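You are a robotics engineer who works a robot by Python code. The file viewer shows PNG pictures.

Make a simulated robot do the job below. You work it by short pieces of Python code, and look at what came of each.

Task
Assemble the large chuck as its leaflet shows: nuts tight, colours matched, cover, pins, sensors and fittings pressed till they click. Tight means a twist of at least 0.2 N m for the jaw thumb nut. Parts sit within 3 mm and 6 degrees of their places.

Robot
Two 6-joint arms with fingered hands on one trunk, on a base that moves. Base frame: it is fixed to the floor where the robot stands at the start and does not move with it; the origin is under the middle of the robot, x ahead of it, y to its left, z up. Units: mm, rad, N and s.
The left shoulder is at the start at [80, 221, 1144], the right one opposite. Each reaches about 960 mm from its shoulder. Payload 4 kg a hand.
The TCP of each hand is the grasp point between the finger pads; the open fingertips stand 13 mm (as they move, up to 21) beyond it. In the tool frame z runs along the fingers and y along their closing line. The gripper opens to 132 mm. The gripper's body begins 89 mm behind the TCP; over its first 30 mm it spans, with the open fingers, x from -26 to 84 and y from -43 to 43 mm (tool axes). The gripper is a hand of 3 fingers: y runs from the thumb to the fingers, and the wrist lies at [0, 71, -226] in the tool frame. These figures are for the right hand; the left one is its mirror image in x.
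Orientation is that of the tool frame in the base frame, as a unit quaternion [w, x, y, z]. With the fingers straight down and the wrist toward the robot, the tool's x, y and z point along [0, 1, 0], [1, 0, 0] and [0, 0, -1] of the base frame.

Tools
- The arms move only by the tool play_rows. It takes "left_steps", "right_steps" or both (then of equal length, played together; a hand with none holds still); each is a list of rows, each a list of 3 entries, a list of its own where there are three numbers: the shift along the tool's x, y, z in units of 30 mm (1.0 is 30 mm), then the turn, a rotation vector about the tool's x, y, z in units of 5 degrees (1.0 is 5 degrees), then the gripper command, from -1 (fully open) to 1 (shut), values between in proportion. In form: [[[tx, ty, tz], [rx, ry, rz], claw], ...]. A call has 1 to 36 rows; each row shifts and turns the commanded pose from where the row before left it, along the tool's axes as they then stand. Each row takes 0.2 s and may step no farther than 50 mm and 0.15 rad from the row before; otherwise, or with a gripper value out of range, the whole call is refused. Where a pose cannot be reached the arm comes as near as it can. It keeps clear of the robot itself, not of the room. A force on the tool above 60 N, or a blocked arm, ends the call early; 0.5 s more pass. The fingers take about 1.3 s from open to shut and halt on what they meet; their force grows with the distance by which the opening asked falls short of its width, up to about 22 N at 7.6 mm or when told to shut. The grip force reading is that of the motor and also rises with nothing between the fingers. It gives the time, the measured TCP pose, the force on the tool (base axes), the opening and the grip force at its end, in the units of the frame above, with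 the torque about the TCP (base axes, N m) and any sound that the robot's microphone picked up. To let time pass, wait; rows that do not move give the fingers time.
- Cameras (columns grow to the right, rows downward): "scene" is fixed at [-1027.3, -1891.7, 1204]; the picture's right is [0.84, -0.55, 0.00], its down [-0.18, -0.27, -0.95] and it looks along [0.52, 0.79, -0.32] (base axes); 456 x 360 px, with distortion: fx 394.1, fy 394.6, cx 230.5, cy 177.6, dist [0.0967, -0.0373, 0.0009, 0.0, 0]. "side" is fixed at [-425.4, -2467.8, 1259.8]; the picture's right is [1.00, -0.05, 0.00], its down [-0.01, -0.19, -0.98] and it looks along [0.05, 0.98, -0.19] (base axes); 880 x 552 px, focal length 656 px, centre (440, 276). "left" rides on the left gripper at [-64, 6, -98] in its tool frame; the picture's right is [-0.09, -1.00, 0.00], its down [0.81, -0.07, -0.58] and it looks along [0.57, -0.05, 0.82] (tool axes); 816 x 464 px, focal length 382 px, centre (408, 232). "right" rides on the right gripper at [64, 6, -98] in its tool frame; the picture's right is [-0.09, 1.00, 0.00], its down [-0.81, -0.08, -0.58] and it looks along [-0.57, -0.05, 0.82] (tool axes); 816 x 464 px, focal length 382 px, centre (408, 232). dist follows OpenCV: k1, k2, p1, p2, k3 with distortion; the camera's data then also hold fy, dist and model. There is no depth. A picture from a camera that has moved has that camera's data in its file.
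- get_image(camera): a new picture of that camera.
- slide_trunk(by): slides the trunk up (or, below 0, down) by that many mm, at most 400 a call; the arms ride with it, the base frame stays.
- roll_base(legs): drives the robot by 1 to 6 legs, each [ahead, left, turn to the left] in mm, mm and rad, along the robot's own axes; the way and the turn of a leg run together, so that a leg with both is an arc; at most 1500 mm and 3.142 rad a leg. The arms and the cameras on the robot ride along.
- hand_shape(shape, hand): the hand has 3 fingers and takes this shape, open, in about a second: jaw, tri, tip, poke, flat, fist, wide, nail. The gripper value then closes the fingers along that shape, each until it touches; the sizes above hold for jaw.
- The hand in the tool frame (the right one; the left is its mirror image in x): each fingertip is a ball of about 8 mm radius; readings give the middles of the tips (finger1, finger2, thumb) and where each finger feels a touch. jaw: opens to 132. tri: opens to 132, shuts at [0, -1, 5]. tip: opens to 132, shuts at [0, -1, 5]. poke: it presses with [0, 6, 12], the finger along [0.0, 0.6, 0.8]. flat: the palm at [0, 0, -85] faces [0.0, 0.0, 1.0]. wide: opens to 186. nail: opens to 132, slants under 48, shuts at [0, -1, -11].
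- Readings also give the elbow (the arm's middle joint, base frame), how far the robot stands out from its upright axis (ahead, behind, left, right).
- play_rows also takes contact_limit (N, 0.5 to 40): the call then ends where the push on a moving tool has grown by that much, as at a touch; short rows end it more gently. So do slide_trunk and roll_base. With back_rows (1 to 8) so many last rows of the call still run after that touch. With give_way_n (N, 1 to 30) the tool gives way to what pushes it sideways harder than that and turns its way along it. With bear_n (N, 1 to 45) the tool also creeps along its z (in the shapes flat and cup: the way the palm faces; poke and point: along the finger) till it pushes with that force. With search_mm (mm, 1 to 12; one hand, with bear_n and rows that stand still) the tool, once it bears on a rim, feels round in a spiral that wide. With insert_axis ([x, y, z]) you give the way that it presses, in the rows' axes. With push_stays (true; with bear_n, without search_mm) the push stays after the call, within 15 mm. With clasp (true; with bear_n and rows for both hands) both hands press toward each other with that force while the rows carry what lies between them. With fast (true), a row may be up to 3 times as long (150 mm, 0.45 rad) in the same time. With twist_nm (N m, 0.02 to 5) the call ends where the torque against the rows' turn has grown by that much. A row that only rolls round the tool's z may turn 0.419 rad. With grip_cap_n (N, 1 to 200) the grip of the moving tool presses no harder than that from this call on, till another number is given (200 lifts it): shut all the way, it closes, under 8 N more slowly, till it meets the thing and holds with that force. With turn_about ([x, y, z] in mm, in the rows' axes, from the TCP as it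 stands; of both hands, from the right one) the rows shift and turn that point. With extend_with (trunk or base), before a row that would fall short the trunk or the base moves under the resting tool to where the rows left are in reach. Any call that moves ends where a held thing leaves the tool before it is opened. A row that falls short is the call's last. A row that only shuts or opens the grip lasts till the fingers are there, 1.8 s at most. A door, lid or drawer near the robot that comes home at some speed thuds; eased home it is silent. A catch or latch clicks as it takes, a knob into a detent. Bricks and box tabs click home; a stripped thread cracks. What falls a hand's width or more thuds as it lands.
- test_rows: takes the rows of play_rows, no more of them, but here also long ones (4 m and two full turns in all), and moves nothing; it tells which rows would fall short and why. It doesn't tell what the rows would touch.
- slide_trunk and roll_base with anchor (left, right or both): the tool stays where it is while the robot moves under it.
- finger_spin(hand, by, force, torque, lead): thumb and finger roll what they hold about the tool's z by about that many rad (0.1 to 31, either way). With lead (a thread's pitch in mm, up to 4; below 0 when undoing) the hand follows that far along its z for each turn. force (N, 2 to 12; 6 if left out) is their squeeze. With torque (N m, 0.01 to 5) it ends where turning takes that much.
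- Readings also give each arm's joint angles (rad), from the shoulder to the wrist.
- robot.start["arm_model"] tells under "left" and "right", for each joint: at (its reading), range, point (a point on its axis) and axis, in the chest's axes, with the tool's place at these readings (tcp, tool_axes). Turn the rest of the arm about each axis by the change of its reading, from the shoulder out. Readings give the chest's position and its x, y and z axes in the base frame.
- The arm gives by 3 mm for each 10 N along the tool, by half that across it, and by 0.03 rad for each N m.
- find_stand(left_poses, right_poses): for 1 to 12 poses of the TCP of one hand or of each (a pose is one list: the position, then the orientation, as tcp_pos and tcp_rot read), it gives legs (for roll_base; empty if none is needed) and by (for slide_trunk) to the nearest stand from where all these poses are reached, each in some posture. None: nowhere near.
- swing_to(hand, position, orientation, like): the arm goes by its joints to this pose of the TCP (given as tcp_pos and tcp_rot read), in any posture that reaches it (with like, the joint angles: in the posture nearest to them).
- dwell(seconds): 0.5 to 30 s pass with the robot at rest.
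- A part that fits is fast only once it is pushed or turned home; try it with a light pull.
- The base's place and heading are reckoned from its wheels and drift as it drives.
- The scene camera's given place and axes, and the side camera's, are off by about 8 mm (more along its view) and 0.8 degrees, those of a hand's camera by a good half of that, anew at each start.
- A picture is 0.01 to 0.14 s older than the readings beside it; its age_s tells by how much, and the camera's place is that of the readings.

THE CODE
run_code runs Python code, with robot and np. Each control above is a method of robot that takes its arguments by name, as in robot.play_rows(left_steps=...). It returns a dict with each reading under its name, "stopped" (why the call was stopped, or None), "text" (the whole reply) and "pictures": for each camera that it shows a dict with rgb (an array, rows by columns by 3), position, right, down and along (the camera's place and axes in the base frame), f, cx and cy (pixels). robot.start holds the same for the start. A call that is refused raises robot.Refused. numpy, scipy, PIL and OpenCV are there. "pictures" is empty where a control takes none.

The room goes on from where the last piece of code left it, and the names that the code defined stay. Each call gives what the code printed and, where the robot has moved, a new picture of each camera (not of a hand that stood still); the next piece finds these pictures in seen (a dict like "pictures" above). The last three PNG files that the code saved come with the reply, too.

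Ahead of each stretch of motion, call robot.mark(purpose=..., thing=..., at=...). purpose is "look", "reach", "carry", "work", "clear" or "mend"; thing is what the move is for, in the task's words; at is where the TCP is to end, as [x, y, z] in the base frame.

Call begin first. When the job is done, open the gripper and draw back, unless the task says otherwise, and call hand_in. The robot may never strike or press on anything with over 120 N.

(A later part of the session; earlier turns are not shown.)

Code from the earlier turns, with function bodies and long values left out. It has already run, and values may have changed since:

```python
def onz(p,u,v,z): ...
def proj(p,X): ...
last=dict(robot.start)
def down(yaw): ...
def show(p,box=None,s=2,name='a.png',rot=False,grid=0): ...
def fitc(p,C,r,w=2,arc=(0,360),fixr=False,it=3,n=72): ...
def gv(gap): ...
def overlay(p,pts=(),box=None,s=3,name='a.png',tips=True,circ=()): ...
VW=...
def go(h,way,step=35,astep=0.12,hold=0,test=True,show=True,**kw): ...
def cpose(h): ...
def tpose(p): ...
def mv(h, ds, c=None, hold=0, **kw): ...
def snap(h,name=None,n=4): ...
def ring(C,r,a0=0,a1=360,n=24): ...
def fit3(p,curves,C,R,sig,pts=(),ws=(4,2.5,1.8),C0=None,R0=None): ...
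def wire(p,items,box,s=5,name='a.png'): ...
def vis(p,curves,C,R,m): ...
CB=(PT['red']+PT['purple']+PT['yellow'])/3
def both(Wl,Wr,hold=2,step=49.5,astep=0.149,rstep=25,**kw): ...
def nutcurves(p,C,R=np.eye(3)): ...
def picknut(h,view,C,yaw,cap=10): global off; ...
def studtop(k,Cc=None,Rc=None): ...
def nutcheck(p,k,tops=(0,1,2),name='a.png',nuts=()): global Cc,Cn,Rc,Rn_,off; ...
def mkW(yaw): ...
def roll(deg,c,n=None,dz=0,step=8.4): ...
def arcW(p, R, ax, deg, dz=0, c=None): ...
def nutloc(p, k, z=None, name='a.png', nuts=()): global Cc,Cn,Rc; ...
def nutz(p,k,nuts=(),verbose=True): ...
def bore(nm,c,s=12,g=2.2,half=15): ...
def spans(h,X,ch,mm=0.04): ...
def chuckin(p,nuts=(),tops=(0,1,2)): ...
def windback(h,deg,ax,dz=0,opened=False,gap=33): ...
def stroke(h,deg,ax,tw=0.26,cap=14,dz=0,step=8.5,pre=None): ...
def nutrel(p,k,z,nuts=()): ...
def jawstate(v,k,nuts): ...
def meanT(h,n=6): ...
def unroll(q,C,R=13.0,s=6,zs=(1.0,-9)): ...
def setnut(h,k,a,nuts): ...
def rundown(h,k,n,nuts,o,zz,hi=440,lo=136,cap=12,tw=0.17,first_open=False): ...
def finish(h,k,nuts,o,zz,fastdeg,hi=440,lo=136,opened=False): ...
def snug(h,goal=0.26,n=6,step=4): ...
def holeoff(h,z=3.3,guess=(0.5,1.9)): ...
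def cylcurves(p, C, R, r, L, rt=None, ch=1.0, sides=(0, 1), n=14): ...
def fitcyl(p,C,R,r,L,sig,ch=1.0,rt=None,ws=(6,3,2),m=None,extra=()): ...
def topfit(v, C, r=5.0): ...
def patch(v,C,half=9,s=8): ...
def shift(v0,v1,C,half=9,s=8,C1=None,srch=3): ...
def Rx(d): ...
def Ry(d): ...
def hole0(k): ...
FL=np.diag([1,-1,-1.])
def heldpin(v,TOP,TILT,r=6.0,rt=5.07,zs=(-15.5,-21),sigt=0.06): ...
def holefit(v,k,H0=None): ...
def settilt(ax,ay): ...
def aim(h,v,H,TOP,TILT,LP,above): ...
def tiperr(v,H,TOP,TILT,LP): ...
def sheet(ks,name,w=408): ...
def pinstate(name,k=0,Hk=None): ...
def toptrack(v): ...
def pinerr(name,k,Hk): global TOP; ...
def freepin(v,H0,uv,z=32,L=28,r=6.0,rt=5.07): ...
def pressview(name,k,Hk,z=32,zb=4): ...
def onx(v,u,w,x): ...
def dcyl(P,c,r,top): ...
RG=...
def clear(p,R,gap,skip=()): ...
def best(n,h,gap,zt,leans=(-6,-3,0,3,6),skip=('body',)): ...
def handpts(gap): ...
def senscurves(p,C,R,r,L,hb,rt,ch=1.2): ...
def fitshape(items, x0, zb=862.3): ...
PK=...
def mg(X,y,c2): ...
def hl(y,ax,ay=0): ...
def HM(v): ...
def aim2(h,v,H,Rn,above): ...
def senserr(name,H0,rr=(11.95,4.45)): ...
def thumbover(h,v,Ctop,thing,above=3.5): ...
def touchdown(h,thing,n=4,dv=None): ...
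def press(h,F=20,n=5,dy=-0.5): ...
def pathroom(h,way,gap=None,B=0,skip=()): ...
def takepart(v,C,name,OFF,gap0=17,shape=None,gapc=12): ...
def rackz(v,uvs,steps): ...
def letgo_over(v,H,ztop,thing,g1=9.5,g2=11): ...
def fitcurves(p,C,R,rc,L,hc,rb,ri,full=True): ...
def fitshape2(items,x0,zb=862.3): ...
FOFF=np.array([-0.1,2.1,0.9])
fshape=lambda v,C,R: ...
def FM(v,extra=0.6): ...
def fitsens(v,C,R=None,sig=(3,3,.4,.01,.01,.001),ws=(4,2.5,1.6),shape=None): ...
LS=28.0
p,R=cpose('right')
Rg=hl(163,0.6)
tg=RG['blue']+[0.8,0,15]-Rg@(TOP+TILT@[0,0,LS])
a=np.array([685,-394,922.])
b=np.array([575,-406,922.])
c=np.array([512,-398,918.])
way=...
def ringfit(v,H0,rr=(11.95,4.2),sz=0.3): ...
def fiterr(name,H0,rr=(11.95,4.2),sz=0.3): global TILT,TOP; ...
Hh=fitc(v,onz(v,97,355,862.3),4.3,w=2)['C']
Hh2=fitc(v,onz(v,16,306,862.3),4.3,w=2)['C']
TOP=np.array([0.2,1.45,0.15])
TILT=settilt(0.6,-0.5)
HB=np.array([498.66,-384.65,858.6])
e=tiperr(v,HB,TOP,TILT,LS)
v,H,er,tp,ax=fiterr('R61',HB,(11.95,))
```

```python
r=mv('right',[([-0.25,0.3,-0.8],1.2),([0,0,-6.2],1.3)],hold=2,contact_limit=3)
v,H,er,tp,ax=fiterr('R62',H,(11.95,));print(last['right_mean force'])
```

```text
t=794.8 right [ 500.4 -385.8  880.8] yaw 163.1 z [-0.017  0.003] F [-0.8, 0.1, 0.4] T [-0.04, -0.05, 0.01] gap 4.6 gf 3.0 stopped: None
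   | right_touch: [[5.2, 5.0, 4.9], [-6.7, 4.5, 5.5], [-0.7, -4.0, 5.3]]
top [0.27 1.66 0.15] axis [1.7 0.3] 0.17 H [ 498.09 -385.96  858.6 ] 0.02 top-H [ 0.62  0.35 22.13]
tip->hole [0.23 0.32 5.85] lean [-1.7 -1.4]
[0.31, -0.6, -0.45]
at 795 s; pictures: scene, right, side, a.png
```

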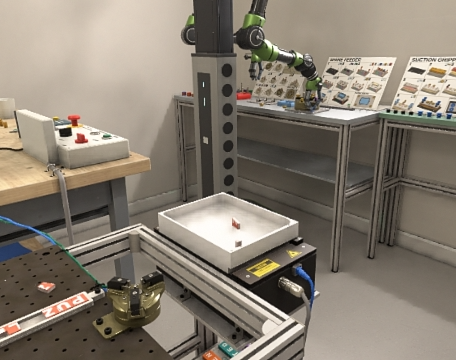

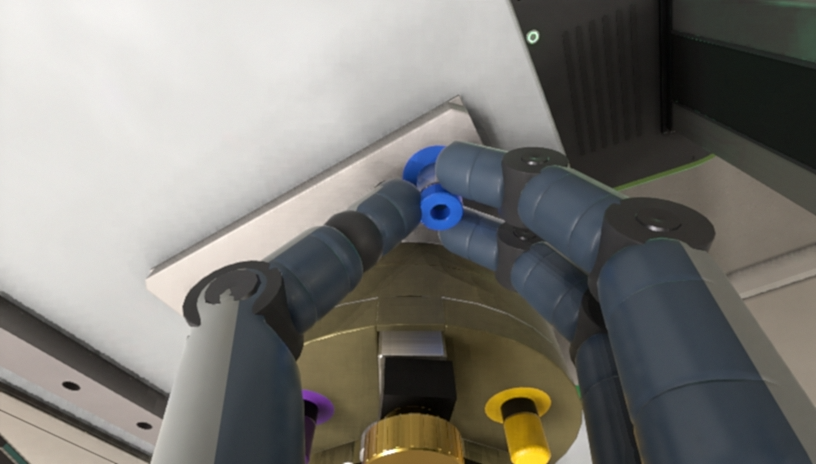

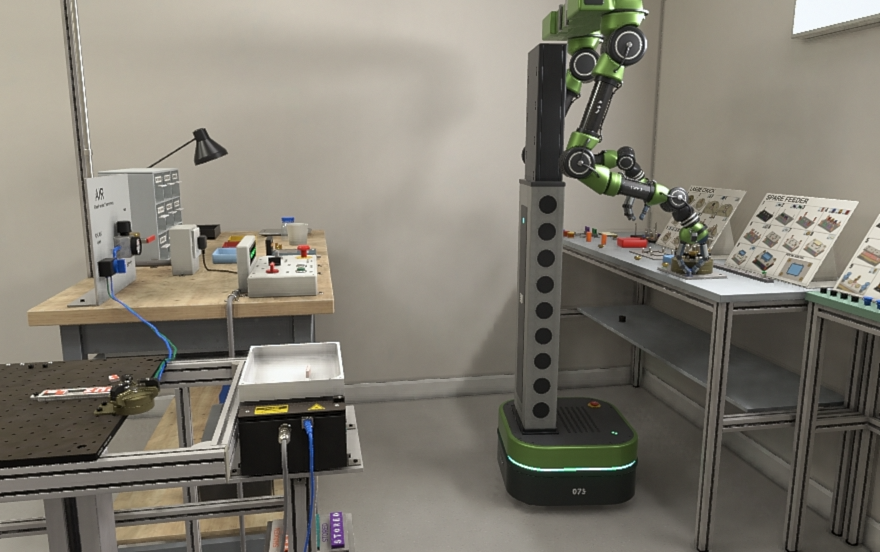

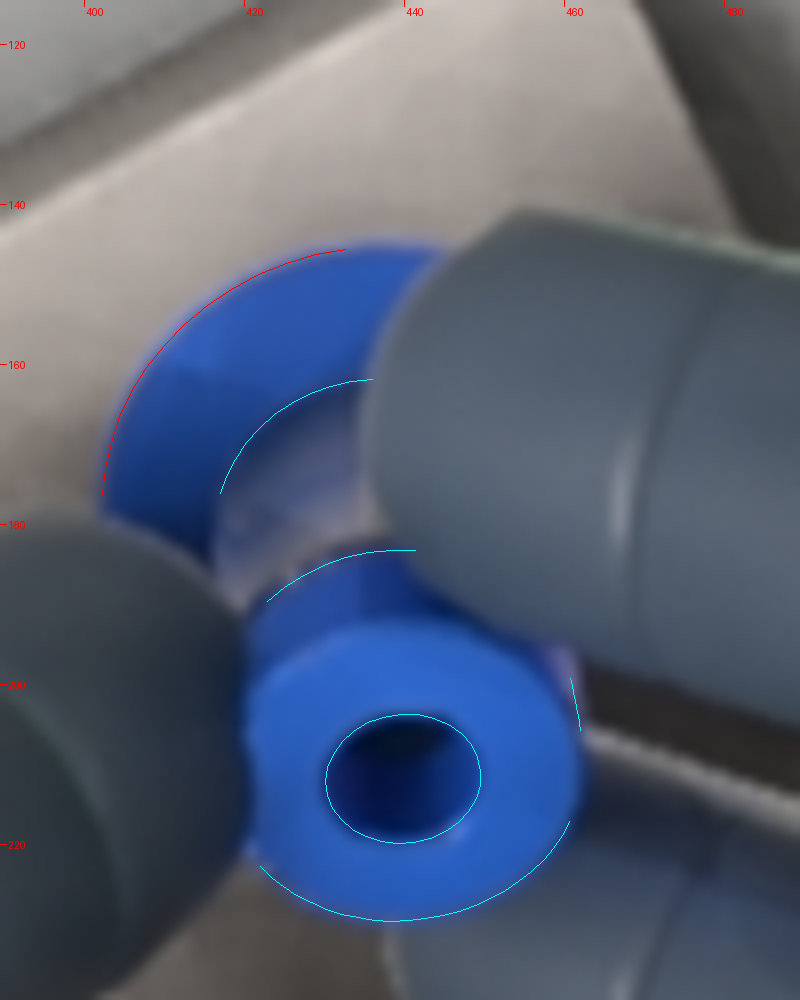

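```python
HB=H.copy()
letgo_over(v,HB,22,'blue fitting',g1=12,g2=14)
v=snap('right','R63');t,R=tpose(v);H,e,cs=ringfit(v,HB,(11.95,));print(H.round(2),e)
C,Rp,e,cs2=fitsens(v,H+[0,0,21.5],sig=(1,1,2,.04,.04,.001),shape=fshape);print((C-H).round(2),np.degrees(Rp[:2,2]).round(1),e,(R.T@(C-t)).round(2))
wire(v,[(cs2,C,Rp,'cyan'),(cs,H,np.eye(3),'red')],(390,115,490,225),s=8)
assert np.hypot(*(C-H)[:2])<1.5 and 18<(C-H)[2]<24
thumbover('right',v,H+[0,0,21.8],'blue fitting')
touchdown('right','blue fitting in the blue ring');r=press('right',18,4);print(last['right_fingertips'],last['right_mean force'])
```

```text
t=796.7 right [ 499.8 -384.5  898.6] yaw 163.1 z [-0.016  0.004] F [0.4, 0.4, 0.0] T [0.01, 0.0, -0.03] gap 13.3 gf 0.1 stopped: None
[ 497.56 -384.95  858.6 ] 0.05
[ 0.04  0.15 21.72] [0.4 0.3] 0.23 [ 0.9   1.71 18.29]
room (np.float64(6.7), 'body')
t=798.0 right [ 495.1 -383.4  896.6] yaw 163.1 z [-0.016  0.003] F [-0.3, 0.1, -0.1] T [-0.01, -0.04, -0.04] gap 0.0 gf 7.9 stopped: None
[[12.6, 4.5, 4.5], [-11.7, 5.4, 4.1], [-0.7, -2.5, 3.1]]
t=799.1 right [ 496.1 -383.9  893.5] yaw 163.0 z [-0.014  0.003] F [0.3, 1.1, 3.9] T [0.02, 0.02, 0.0] gap 0.0 gf 8.3 stopped: None
   | heard: snap
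t=800.7 right [ 497.6 -384.4  891.2] yaw 163.1 z [-0.006 -0.001] F [-0.4, -2.6, 18.1] T [-0.03, -0.04, -0.03] gap 0.0 gf 7.8 stopped: None
   | right_touch: [-, -, [-0.2, 0.6, 9.2]]
[[12.6, 4.5, 4.5], [-11.7, 5.4, 4.1], [0.4, 0.4, 0.4]] [0.01, -2.39, 16.24]
at 801 s; pictures: scene, right, side, a.png
```

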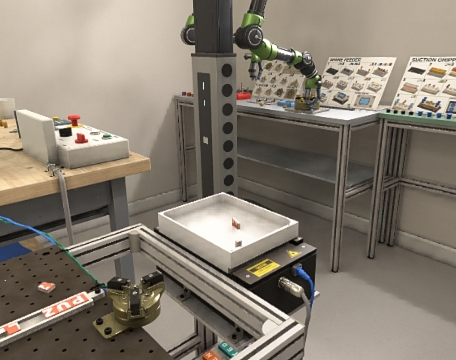

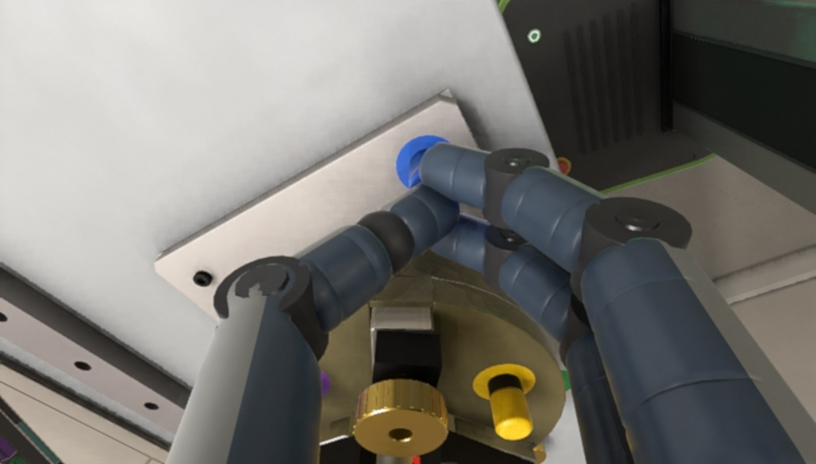

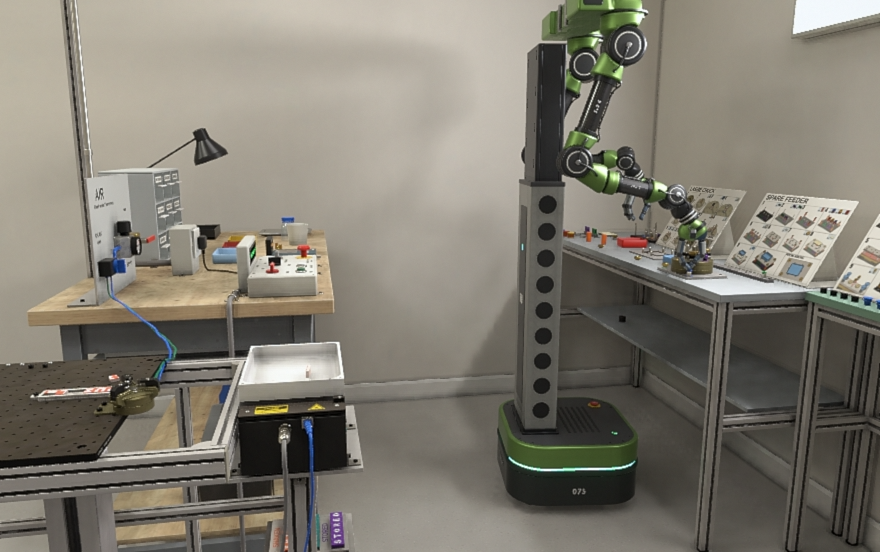

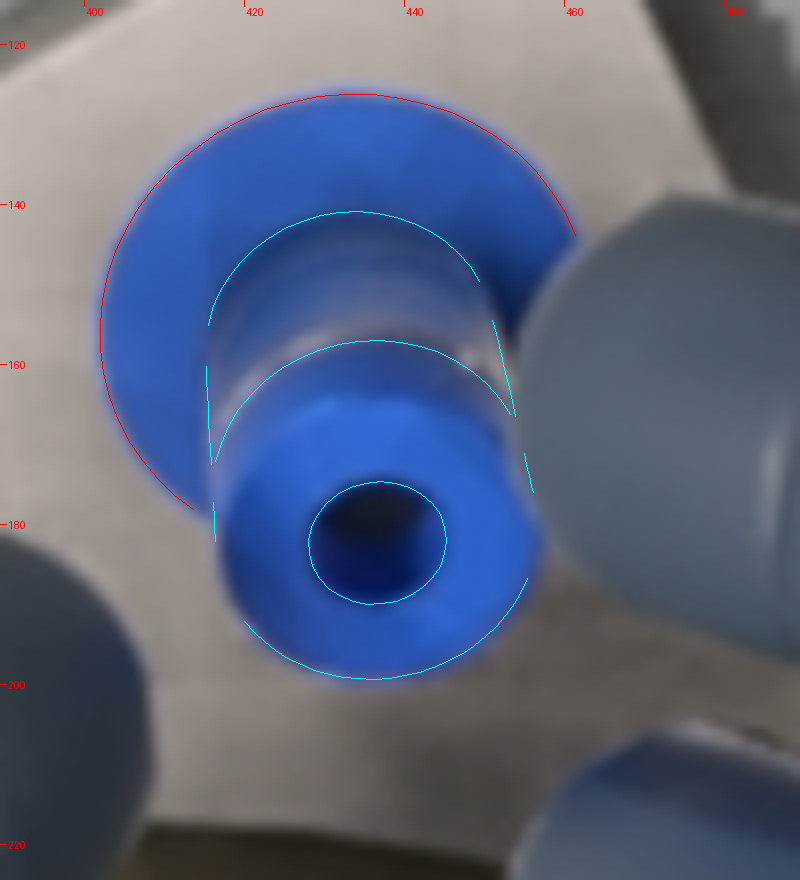

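```python
PK['greenf']=np.array([724.8,-434.1,882.2])
p,R=cpose('right');B=np.array([0,0,6.0]);Rg=down(154);tg=PK['greenf']-Rg@FOFF+[0,0,18]
way=[(p+[0,0,6]+B,R,None,13),(p+[6,-9,22]+B,down(162),gv(10),20),(np.array([570,-418,920.])+B,down(159),gv(24),34),(tg+[-14,2,12]+B,Rg,gv(24),34),(tg+B,Rg,gv(24),14)]
pathroom('right',way,B=6)
robot.mark(purpose='reach',thing='green fitting',at=(tg-[0,0,18]).round(1).tolist())
r=go('right',way,hold=1,astep=0.14)
v=snap('right','R64');t,R=tpose(v)
C,Rp,e,cs=fitsens(v,PK['greenf'].copy(),ws=(7,3,1.6),shape=fshape);print(C.round(2),(R.T@(C-t)).round(2),e)
wire(v,[(cs,C,Rp,'red')],(370,120,510,240),s=7)
```

```text
[(6.2, 'body', 0.27), (8.4, 'body', 0.22), (11.7, 'body', 0.18), (26.4, 'body', 0.2), (100.9, 'body', 0.34)]
t=804.4 right [ 725.4 -435.1  897.3] yaw 154.1 z [-0.005 -0.002] F [-0.4, 1.3, 0.8] T [0.01, -0.01, -0.02] gap 24.4 gf 0.0 stopped: None
[ 724.89 -434.19  881.9 ] [-0.7   0.81 15.4 ] 0.26
at 804 s; pictures: scene, right, side, a.png
```

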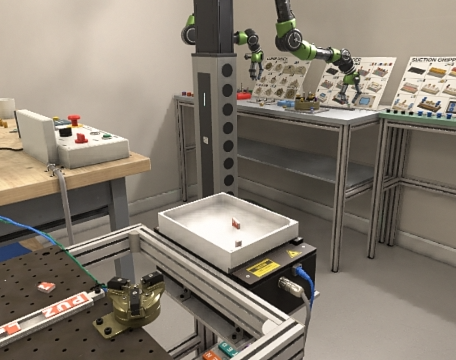

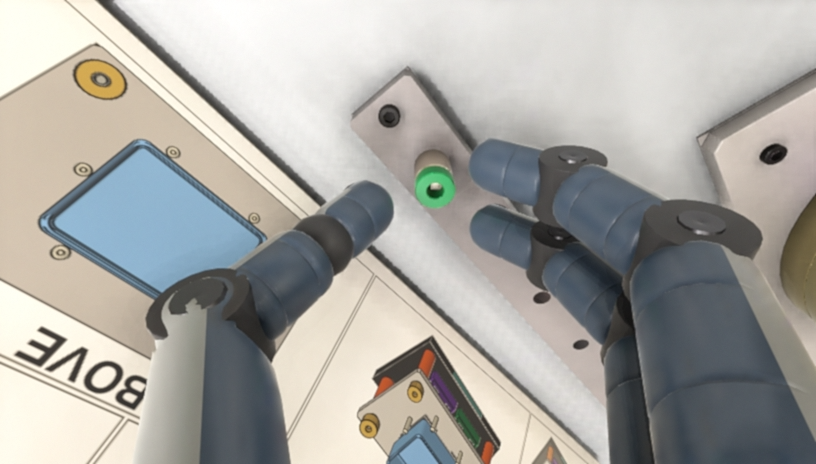

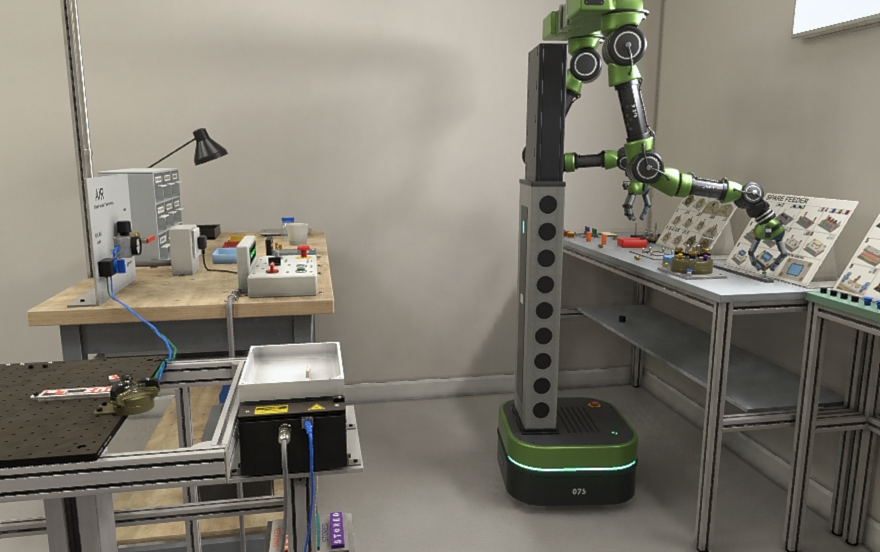

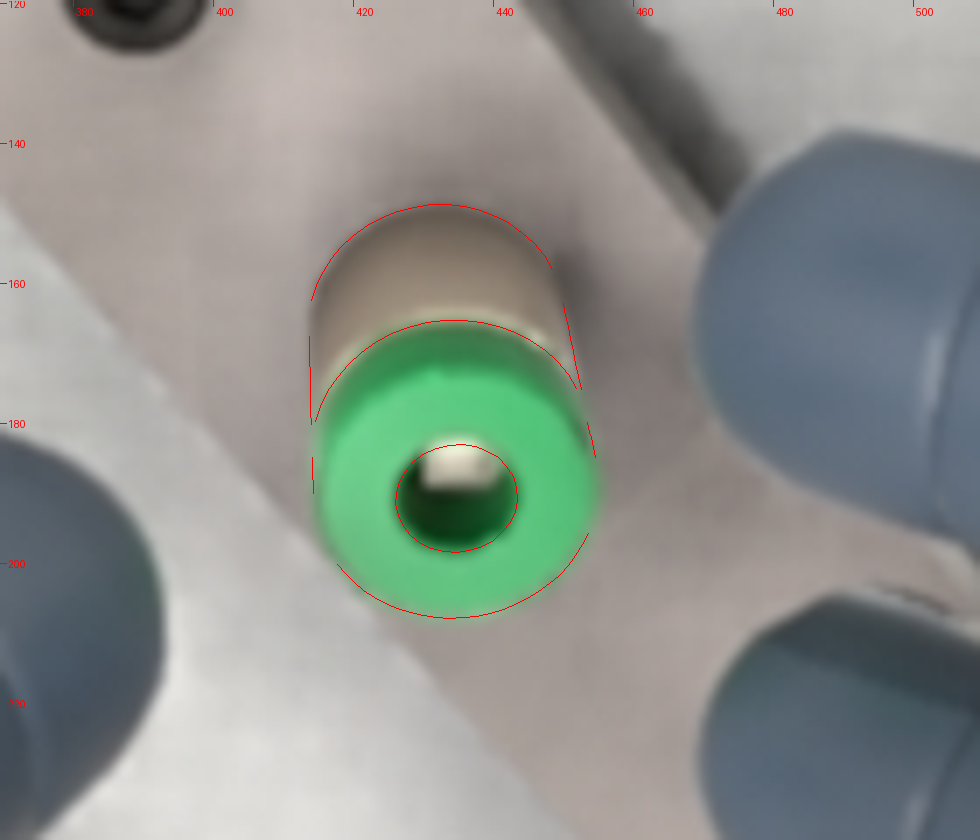

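```python
FOFF=np.array([0.1,1.7,0.7])
v,C,Rp=takepart(v,C,'R65',FOFF,gap0=18,shape=fshape,gapc=13)
t,R=tpose(v);TOP=R.T@(C-t);TILT=settilt(0.5,-0.4)
p,R=cpose('right');Rg=hl(197,0.4);dr=np.array([1,1,0.3]);tg=RG['green']+dr+[0,0,15]-Rg@(TOP+TILT@[0,0,LS])
a=p*0.86+tg*0.14;a[2]=950;b=p*0.55+tg*0.45;b[2]=990;c=p*0.16+tg*0.84;c[2]=988;d=tg+[0,3,52]
way=[(p+[0,0,12],R,None,6),(p+[0,0,24],R,None,12),(a,down(154),None,30),(b,hl(162,.4),None,34),(c,hl(181,.4),None,34),(d,hl(192,.4),None,28),(tg+[0,1,18],hl(196,.4),None,20),(tg,Rg,None,10)]
pathroom('right',way+[(tg-[0,0,21],Rg)],gap=6)
```

```text
t=805.4 right [ 725.  -434.3  884.2] yaw 154.0 z [-0.005 -0.001] F [0.0, 0.7, -0.2] T [0.01, -0.02, 0.01] gap 18.6 gf 0.0 stopped: None
before closing [-0.4   0.89  2.29] 0.2
t=806.8 right [ 725.3 -434.7  882.9] yaw 154.0 z [-0.004 -0.003] F [-0.5, -0.3, 0.5] T [0.04, 0.01, -0.01] gap 5.2 gf 3.3 stopped: None
   | right_touch: [[5.0, 4.0, 5.2], [-7.5, 6.2, 5.7], [0.5, -5.4, 3.6]]
[[12.2, 7.1, 5.8], [-11.9, 10.1, 4.7], [-0.1, -12.4, 4.0]]
[-0.91  0.74  0.94] [-0.  -0.9] 0.22
[(108.1, 'body', 0.37), (111.3, 'body', 0.35), (93.6, 'body', 0.36), (47.5, 'nut0', 0.35), (24.3, 'pin1', 0.33), (20.7, 'nut1', 0.36), (16.2, 'jaw1', 0.3), (11.8, 'body', 0.28), (7.8, 'body', 0.29)]
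at 807 s; pictures: scene, right, side, a.png
```

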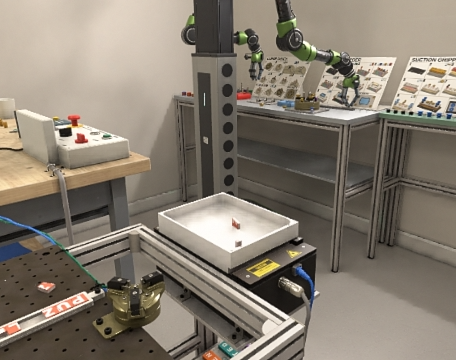

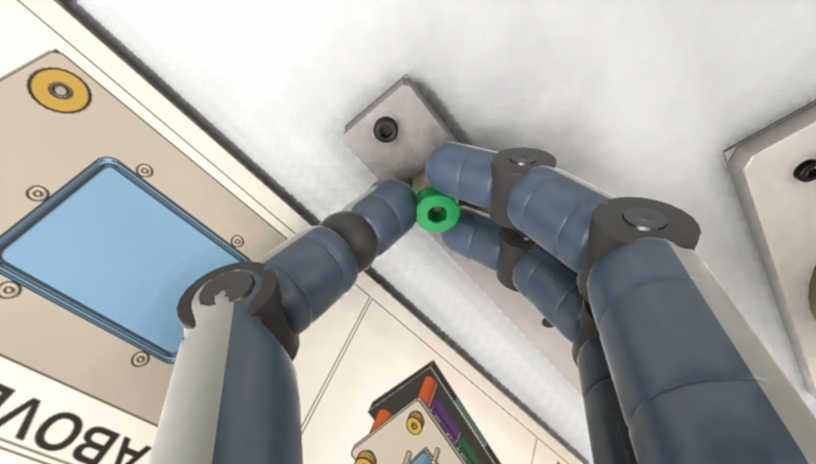

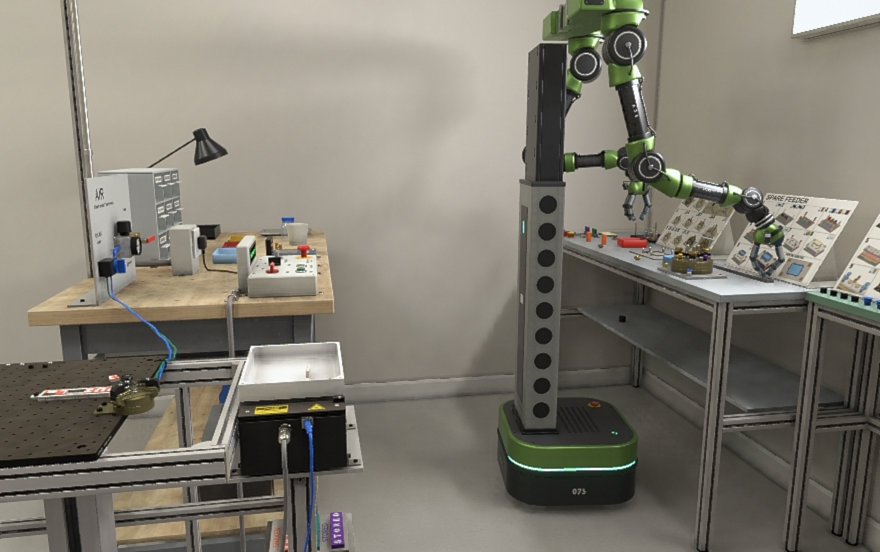

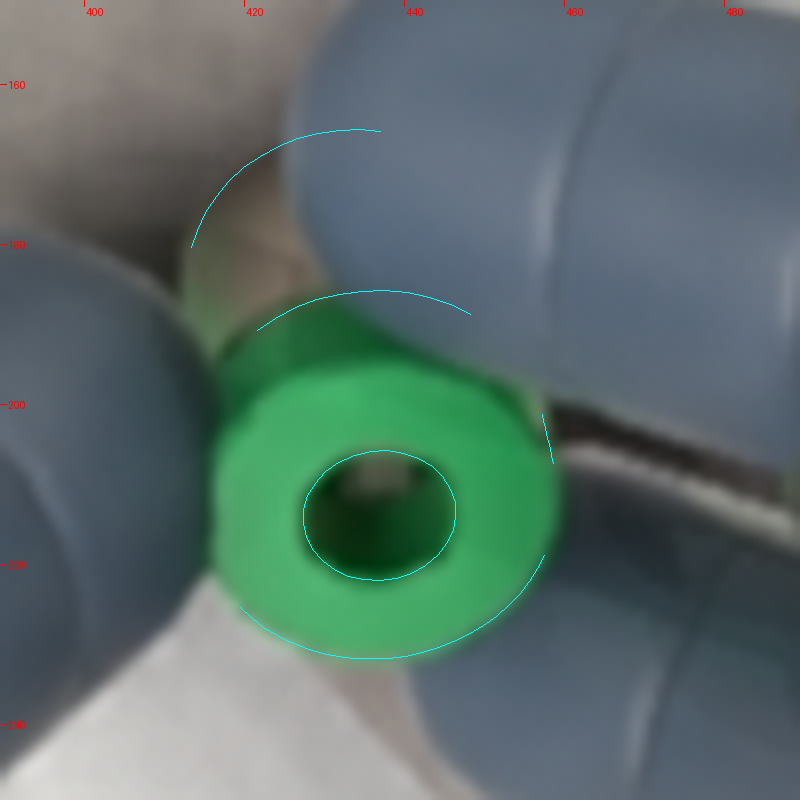

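```python
robot.mark(purpose='carry',thing='green fitting to the green ring',at=(tg-[0,0,20]).round(1).tolist())
r=go('right',way,hold=1,astep=0.13)
v,H,er,tp,ax=fiterr('R66',RG['green']+dr);print(v['tips'].tolist())
for sz in (3,): print(ringfit(v,H,(11.95,4.2),sz)[:2])
```

```text
t=812.4 right [ 478.  -230.6  905. ] yaw 196.7 z [-0.011  0.001] F [0.1, 0.2, 0.6] T [-0.04, 0.01, -0.01] gap 3.5 gf 3.0 stopped: None
   | right_touch: [[5.1, 5.1, 5.5], [-7.1, 6.5, 6.2], [-0.4, -4.0, 4.9]]
top [-0.67  1.16  0.94] axis [ 2.  -1.3] 0.3 H [ 476.25 -229.68  858.6 ] 0.08 top-H [ 0.44 -0.6  45.49]
tip->hole [ -1.02   1.3  -17.51] lean [ 1.2 -1.4]
[[12.2, 7.1, 5.8], [-11.9, 9.3, 6.6], [-0.5, -10.8, 4.3]]
(array([ 476.238, -229.621,  858.442]), 0.09)
at 812 s; pictures: scene, right, side, a.png
```

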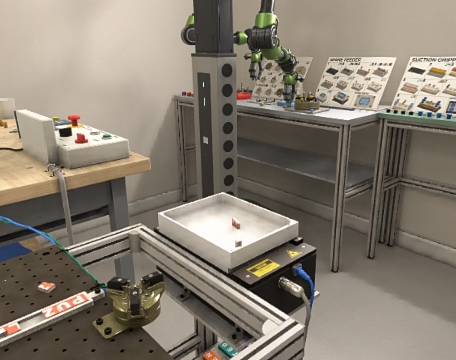

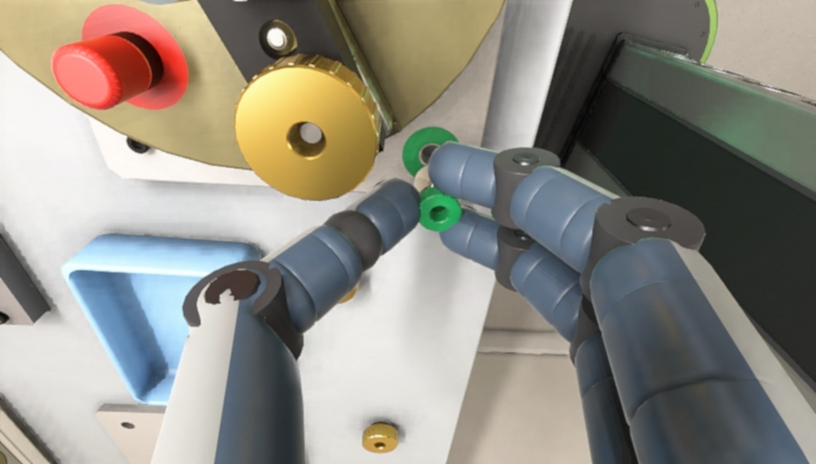

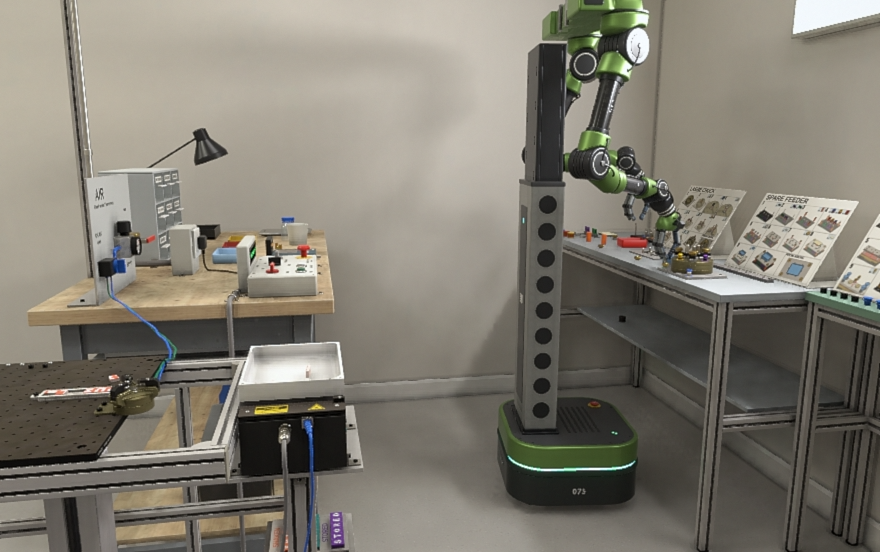

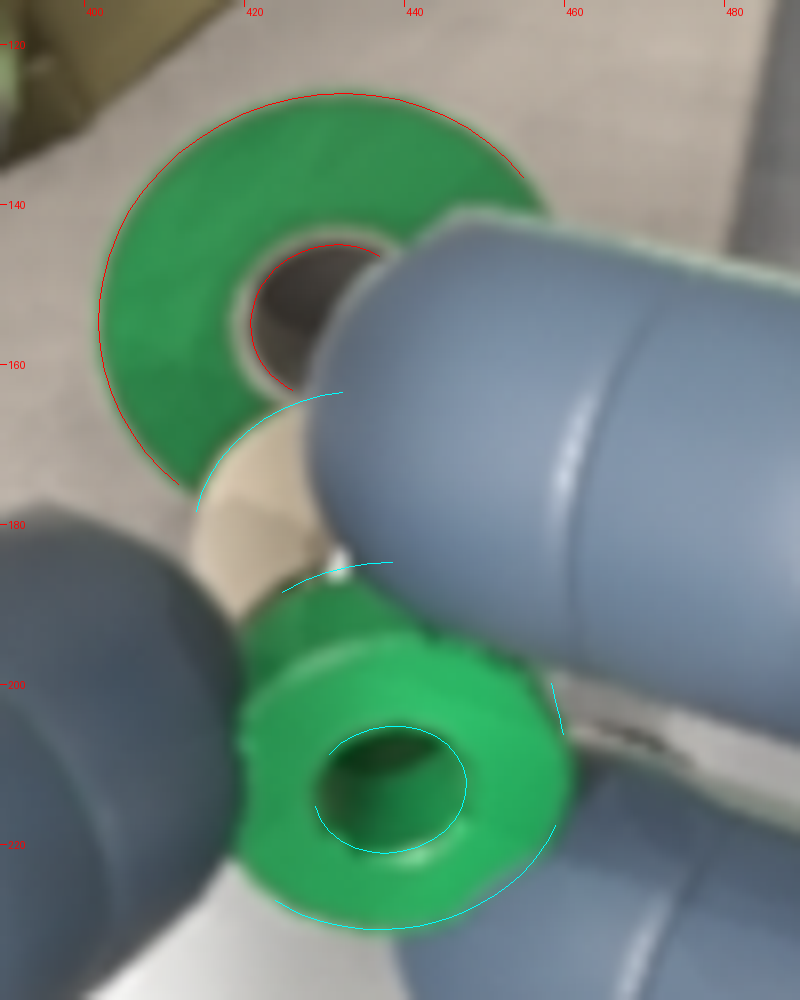

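```python
TOP=tp.copy();TILT=settilt(1.4,-1.3);HG=H.copy();e=tiperr(v,HG,TOP,TILT,LS)
r=mv('right',[([e[0]*.8,e[1]*.8,-10.5],5.4),([0,0,-3.6],3.6)],hold=1)
v,H,er,tp,ax=fiterr('R67',HG,(11.95,));e=tiperr(v,H,TOP,TILT,LS)
```

```text
tip->hole [ -0.94   1.03 -17.5 ] lean [ 1.  -0.9]
t=813.3 right [ 477.6 -229.8  890.3] yaw 196.9 z [-0.012  0.002] F [-0.2, -0.5, -0.7] T [0.02, 0.0, 0.02] gap 3.4 gf 3.1 stopped: None
   | right_touch: [[5.5, 5.0, 4.9], [-6.8, 6.1, 5.3], [0.1, -3.7, 5.1]]
top [-0.67  1.23  0.95] axis [ 2.  -1.8] 0.26 H [ 476.06 -229.93  858.6 ] 0.09 top-H [ 0.16  0.44 30.77]
tip->hole [-0.96  0.19 -2.78] lean [ 1.6 -1.3]
tip->hole [-0.7  -0.05 -2.78] lean [ 1.  -0.8]
at 813 s; pictures: scene, right, side, a.png
```

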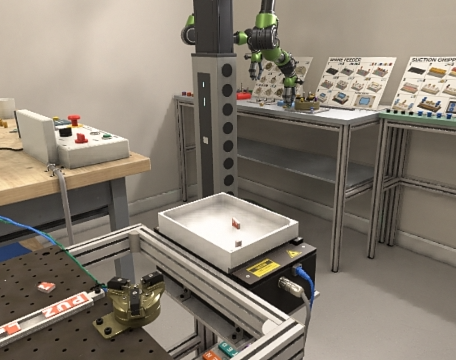

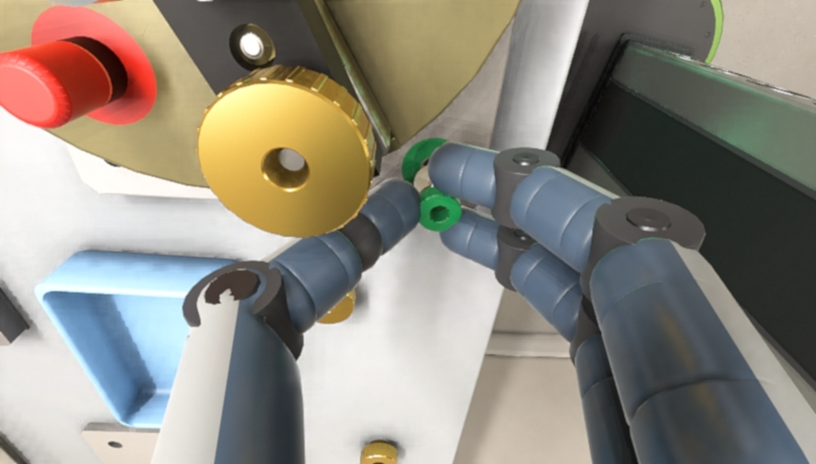

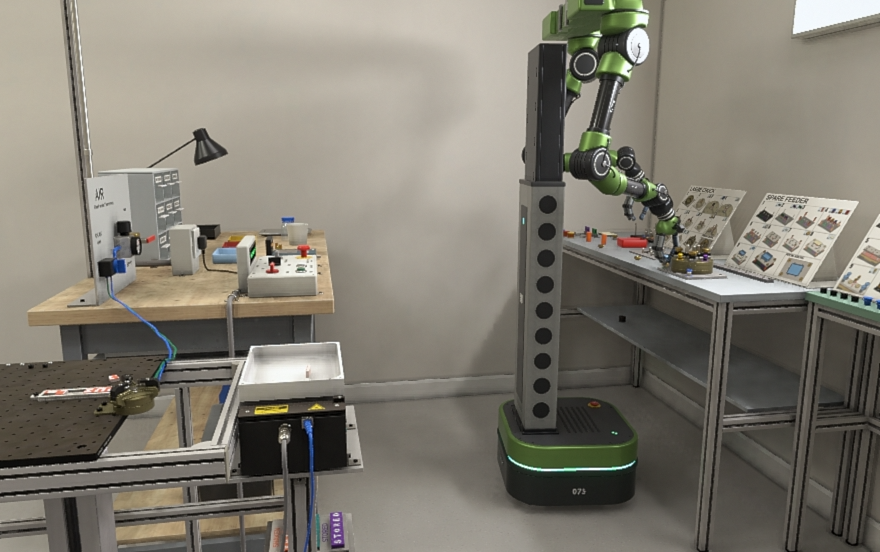

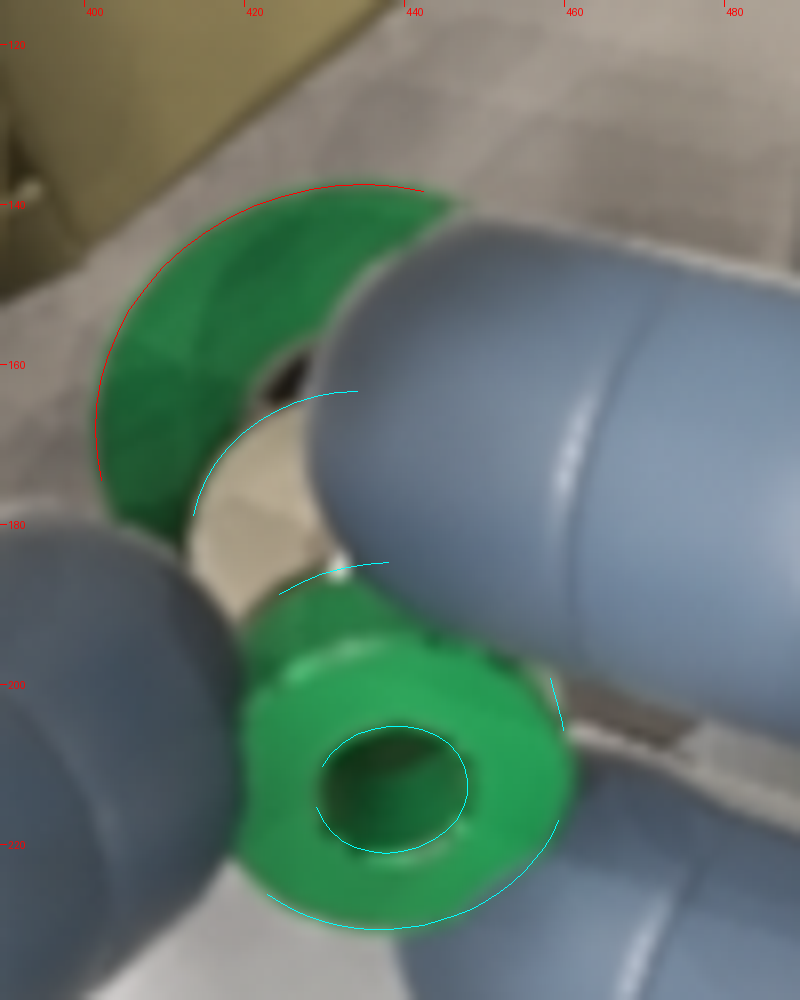

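```python
r=mv('right',[([-0.7,0.05,-1.2],1.5),([0,0,-7.0],1.4)],hold=2,contact_limit=3)
v,H,er,tp,ax=fiterr('R68',H,(11.95,));print(last['right_mean force'])
```

```text
t=815.1 right [ 476.5 -229.5  882.7] yaw 196.8 z [-0.011  0.   ] F [0.6, -1.0, 0.2] T [0.02, -0.01, 0.0] gap 3.4 gf 2.9 stopped: None
   | right_touch: [[4.4, 4.4, 4.3], [-6.8, 4.8, 5.6], [0.2, -5.6, 5.1]]
top [-0.86  1.24  0.95] axis [ 3.6 -0.9] 0.45 H [ 475.78 -230.02  858.6 ] 0.08 top-H [-0.7   1.04 23.15]
tip->hole [0.09 0.53 4.8 ] lean [ 1.3 -3.2]
[0.64, -0.59, 0.91]
at 815 s; pictures: scene, right, side, a.png
```

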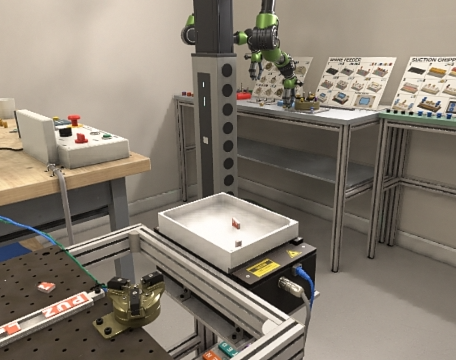

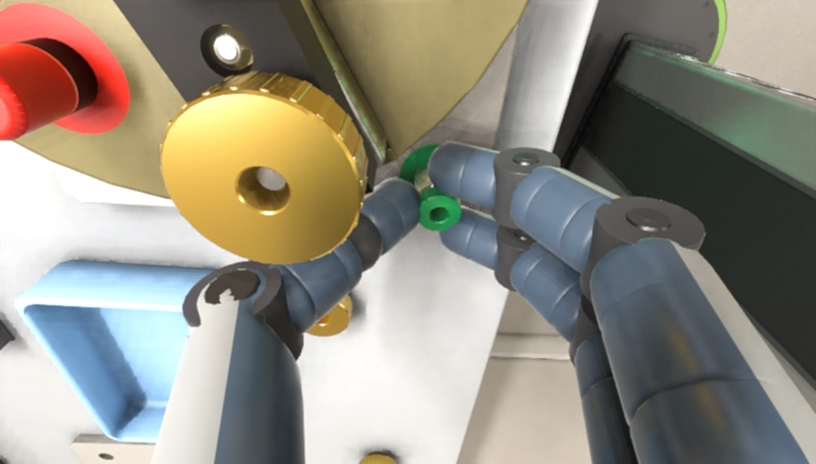

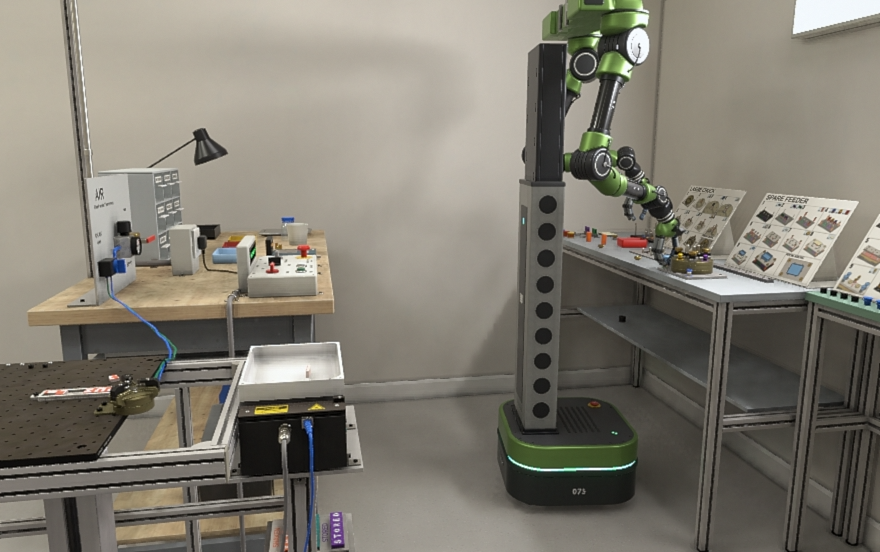

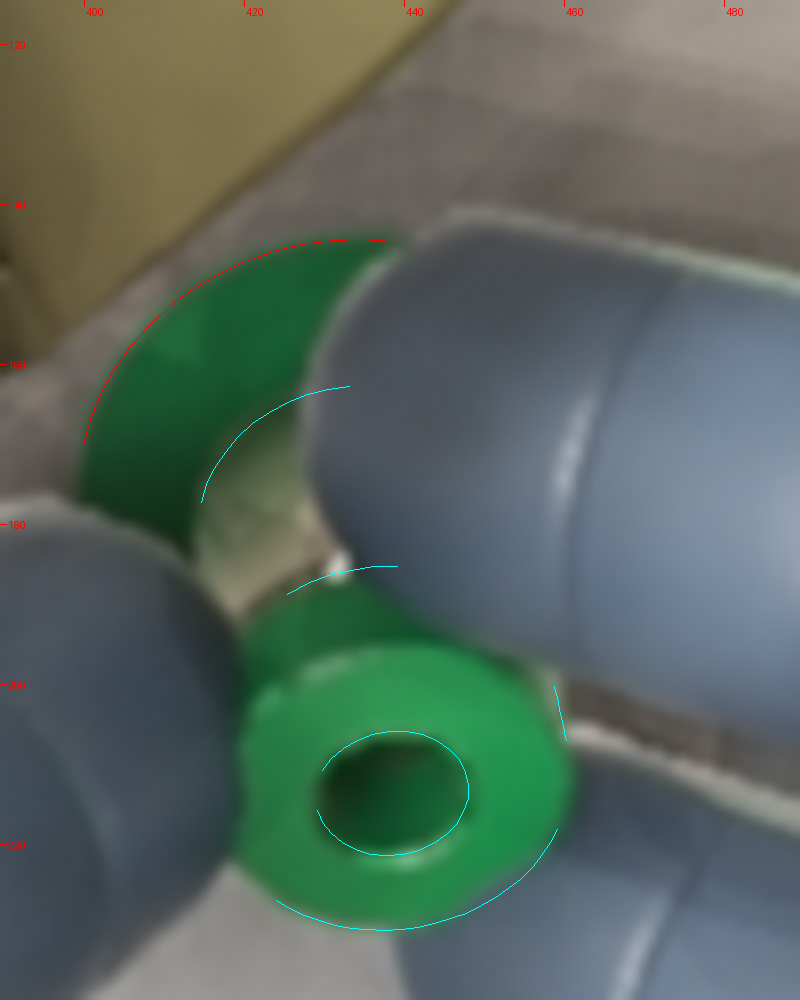

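```python
HG=H.copy()
letgo_over(v,HG,22.5,'green fitting',g1=12,g2=14)
v=snap('right','R69');t,R=tpose(v);H,e,cs=ringfit(v,HG,(11.95,));print(H.round(2),e)
C,Rp,e,cs2=fitsens(v,H+[0,0,21.5],sig=(1,1,2,.04,.04,.001),shape=fshape);print((C-H).round(2),np.degrees(Rp[:2,2]).round(1),e,(R.T@(C-t)).round(2))
wire(v,[(cs2,C,Rp,'cyan'),(cs,H,np.eye(3),'red')],(390,115,490,225),s=8)
assert np.hypot(*(C-H)[:2])<1.5 and 18<(C-H)[2]<24
thumbover('right',v,H+[0,0,21.8],'green fitting')
touchdown('right','green fitting in the green ring');r=press('right',14,3);print(last['right_fingertips'],last['right_mean force'])
```

```text
t=817.0 right [ 476.1 -230.1  897.1] yaw 196.8 z [-0.01   0.001] F [-0.5, -0.2, 0.2] T [-0.01, -0.01, -0.01] gap 13.3 gf 0.1 stopped: None
[ 476.39 -230.21  858.6 ] 0.06
[-0.12 -0.03 22.06] [-0.2  0.2] 0.24 [ 0.26 -0.31 16.4 ]
room (np.float64(11.2), 'body')
t=818.2 right [ 473.8 -230.9  898.1] yaw 196.9 z [-0.011  0.002] F [0.1, -0.4, -1.1] T [-0.03, 0.0, 0.0] gap 0.0 gf 8.1 stopped: None
[[11.7, 3.0, 5.8], [-12.0, 3.7, 5.7], [-0.4, -3.5, 2.9]]
t=820.6 right [ 473.7 -231.3  894.4] yaw 196.9 z [-0.009  0.003] F [-0.7, 0.1, 3.1] T [0.01, 0.0, 0.01] gap 0.0 gf 8.0 stopped: None
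   | heard: snap
t=823.0 right [ 476.3 -229.   893.6] yaw 196.8 z [-0.003  0.003] F [1.1, -3.3, 13.9] T [-0.04, -0.01, -0.01] gap 0.0 gf 8.3 stopped: None
[[12.2, 5.5, 5.2], [-12.0, 3.7, 5.7], [-0.2, -2.0, 1.6]] [0.63, -1.74, 11.54]
at 823 s; pictures: scene, right, side, a.png
```

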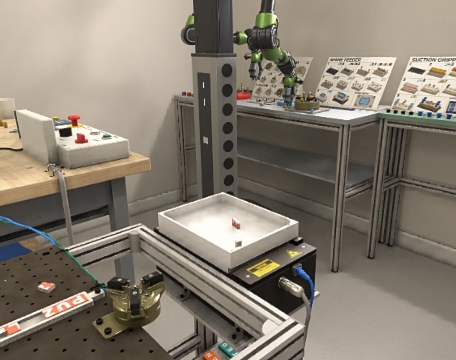

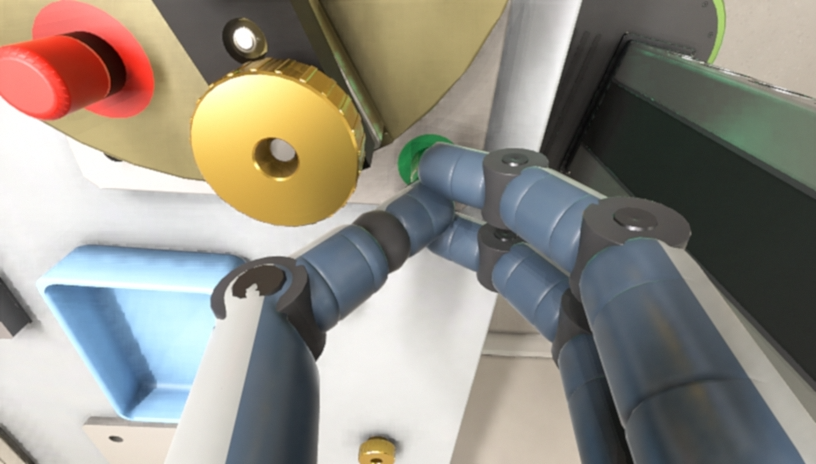

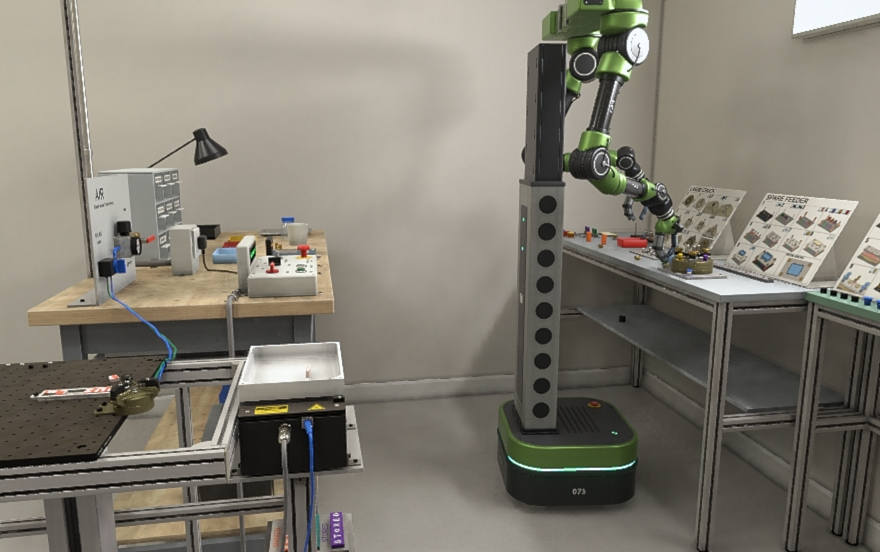

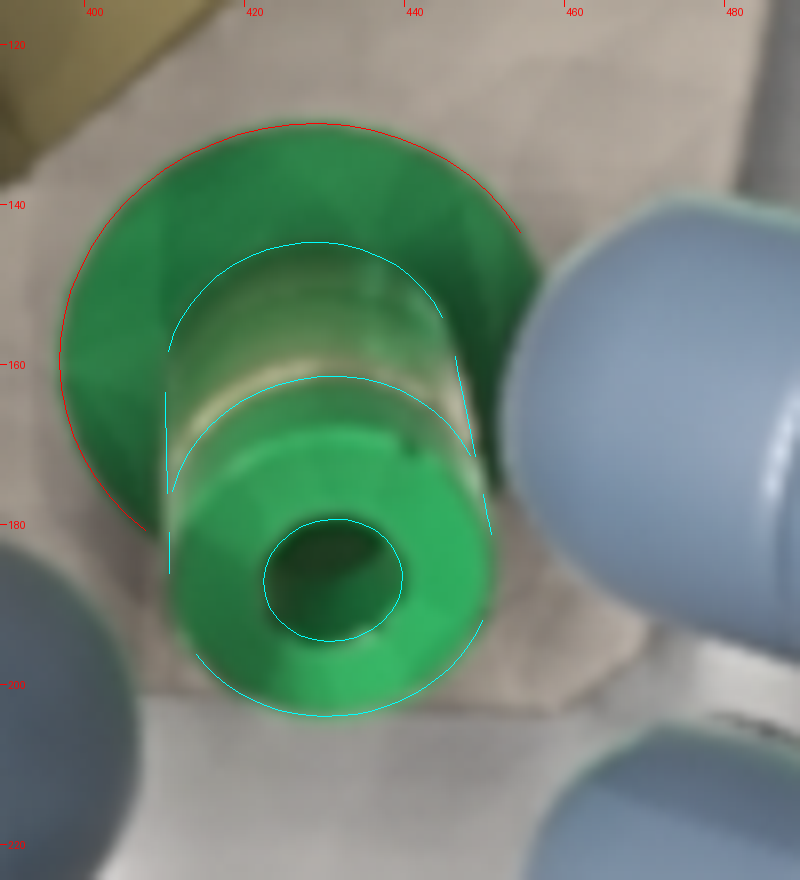

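```python
p,R=cpose('right');B=np.array([0,0,4.5]);tg=np.array([455,-385,1045.])
way=[(p+[0,0,6]+B,R,None,12),(p+[-4,4,30]+B,down(195),gv(12),25),(np.array([462,-232,975.]),down(188),gv(20),32),(np.array([458,-290,1030.]),down(165),-1,36),(tg,down(135),-1,34)]
pathroom('right',way,B=4.5)
robot.mark(purpose='clear',thing='assembled chuck',at=tg.tolist())
pl,Rl=cpose('left')
r=both([(pl,Rl,-1,30)],way,hold=3,astep=0.13,rstep=36)
v=snap('right','R70');show(v,s=2,name='a.png')
u=proj(v,CB).astype(int);show(v,(u[0]-150,max(0,u[1]-130),u[0]+150,u[1]+110),s=4,name='b.png')
```

```text
[(12.1, 'body', 0.29), (13.0, 'body', 0.3), (21.4, 'jaw1', 0.38), (38.5, 'pin1', 0.3), (63.3, 'pin2', 0.24)]
16 rows
t=826.7 left [ 468.3   61.1 1011.4] yaw 199.9 z [-0.007  0.005] F [0.3, -0.9, -0.1] T [-0.03, -0.01, 0.01] gap 131.4 gf 0.0 stopped: None
t=826.7 right [ 455.1 -387.4 1039.1] yaw 135.2 z [-0.005  0.002] F [1.0, -0.1, -0.8] T [0.03, -0.03, 0.02] gap 131.6 gf 0.1 stopped: None
at 827 s; pictures: scene, right, left, side, a.png, b.png
```

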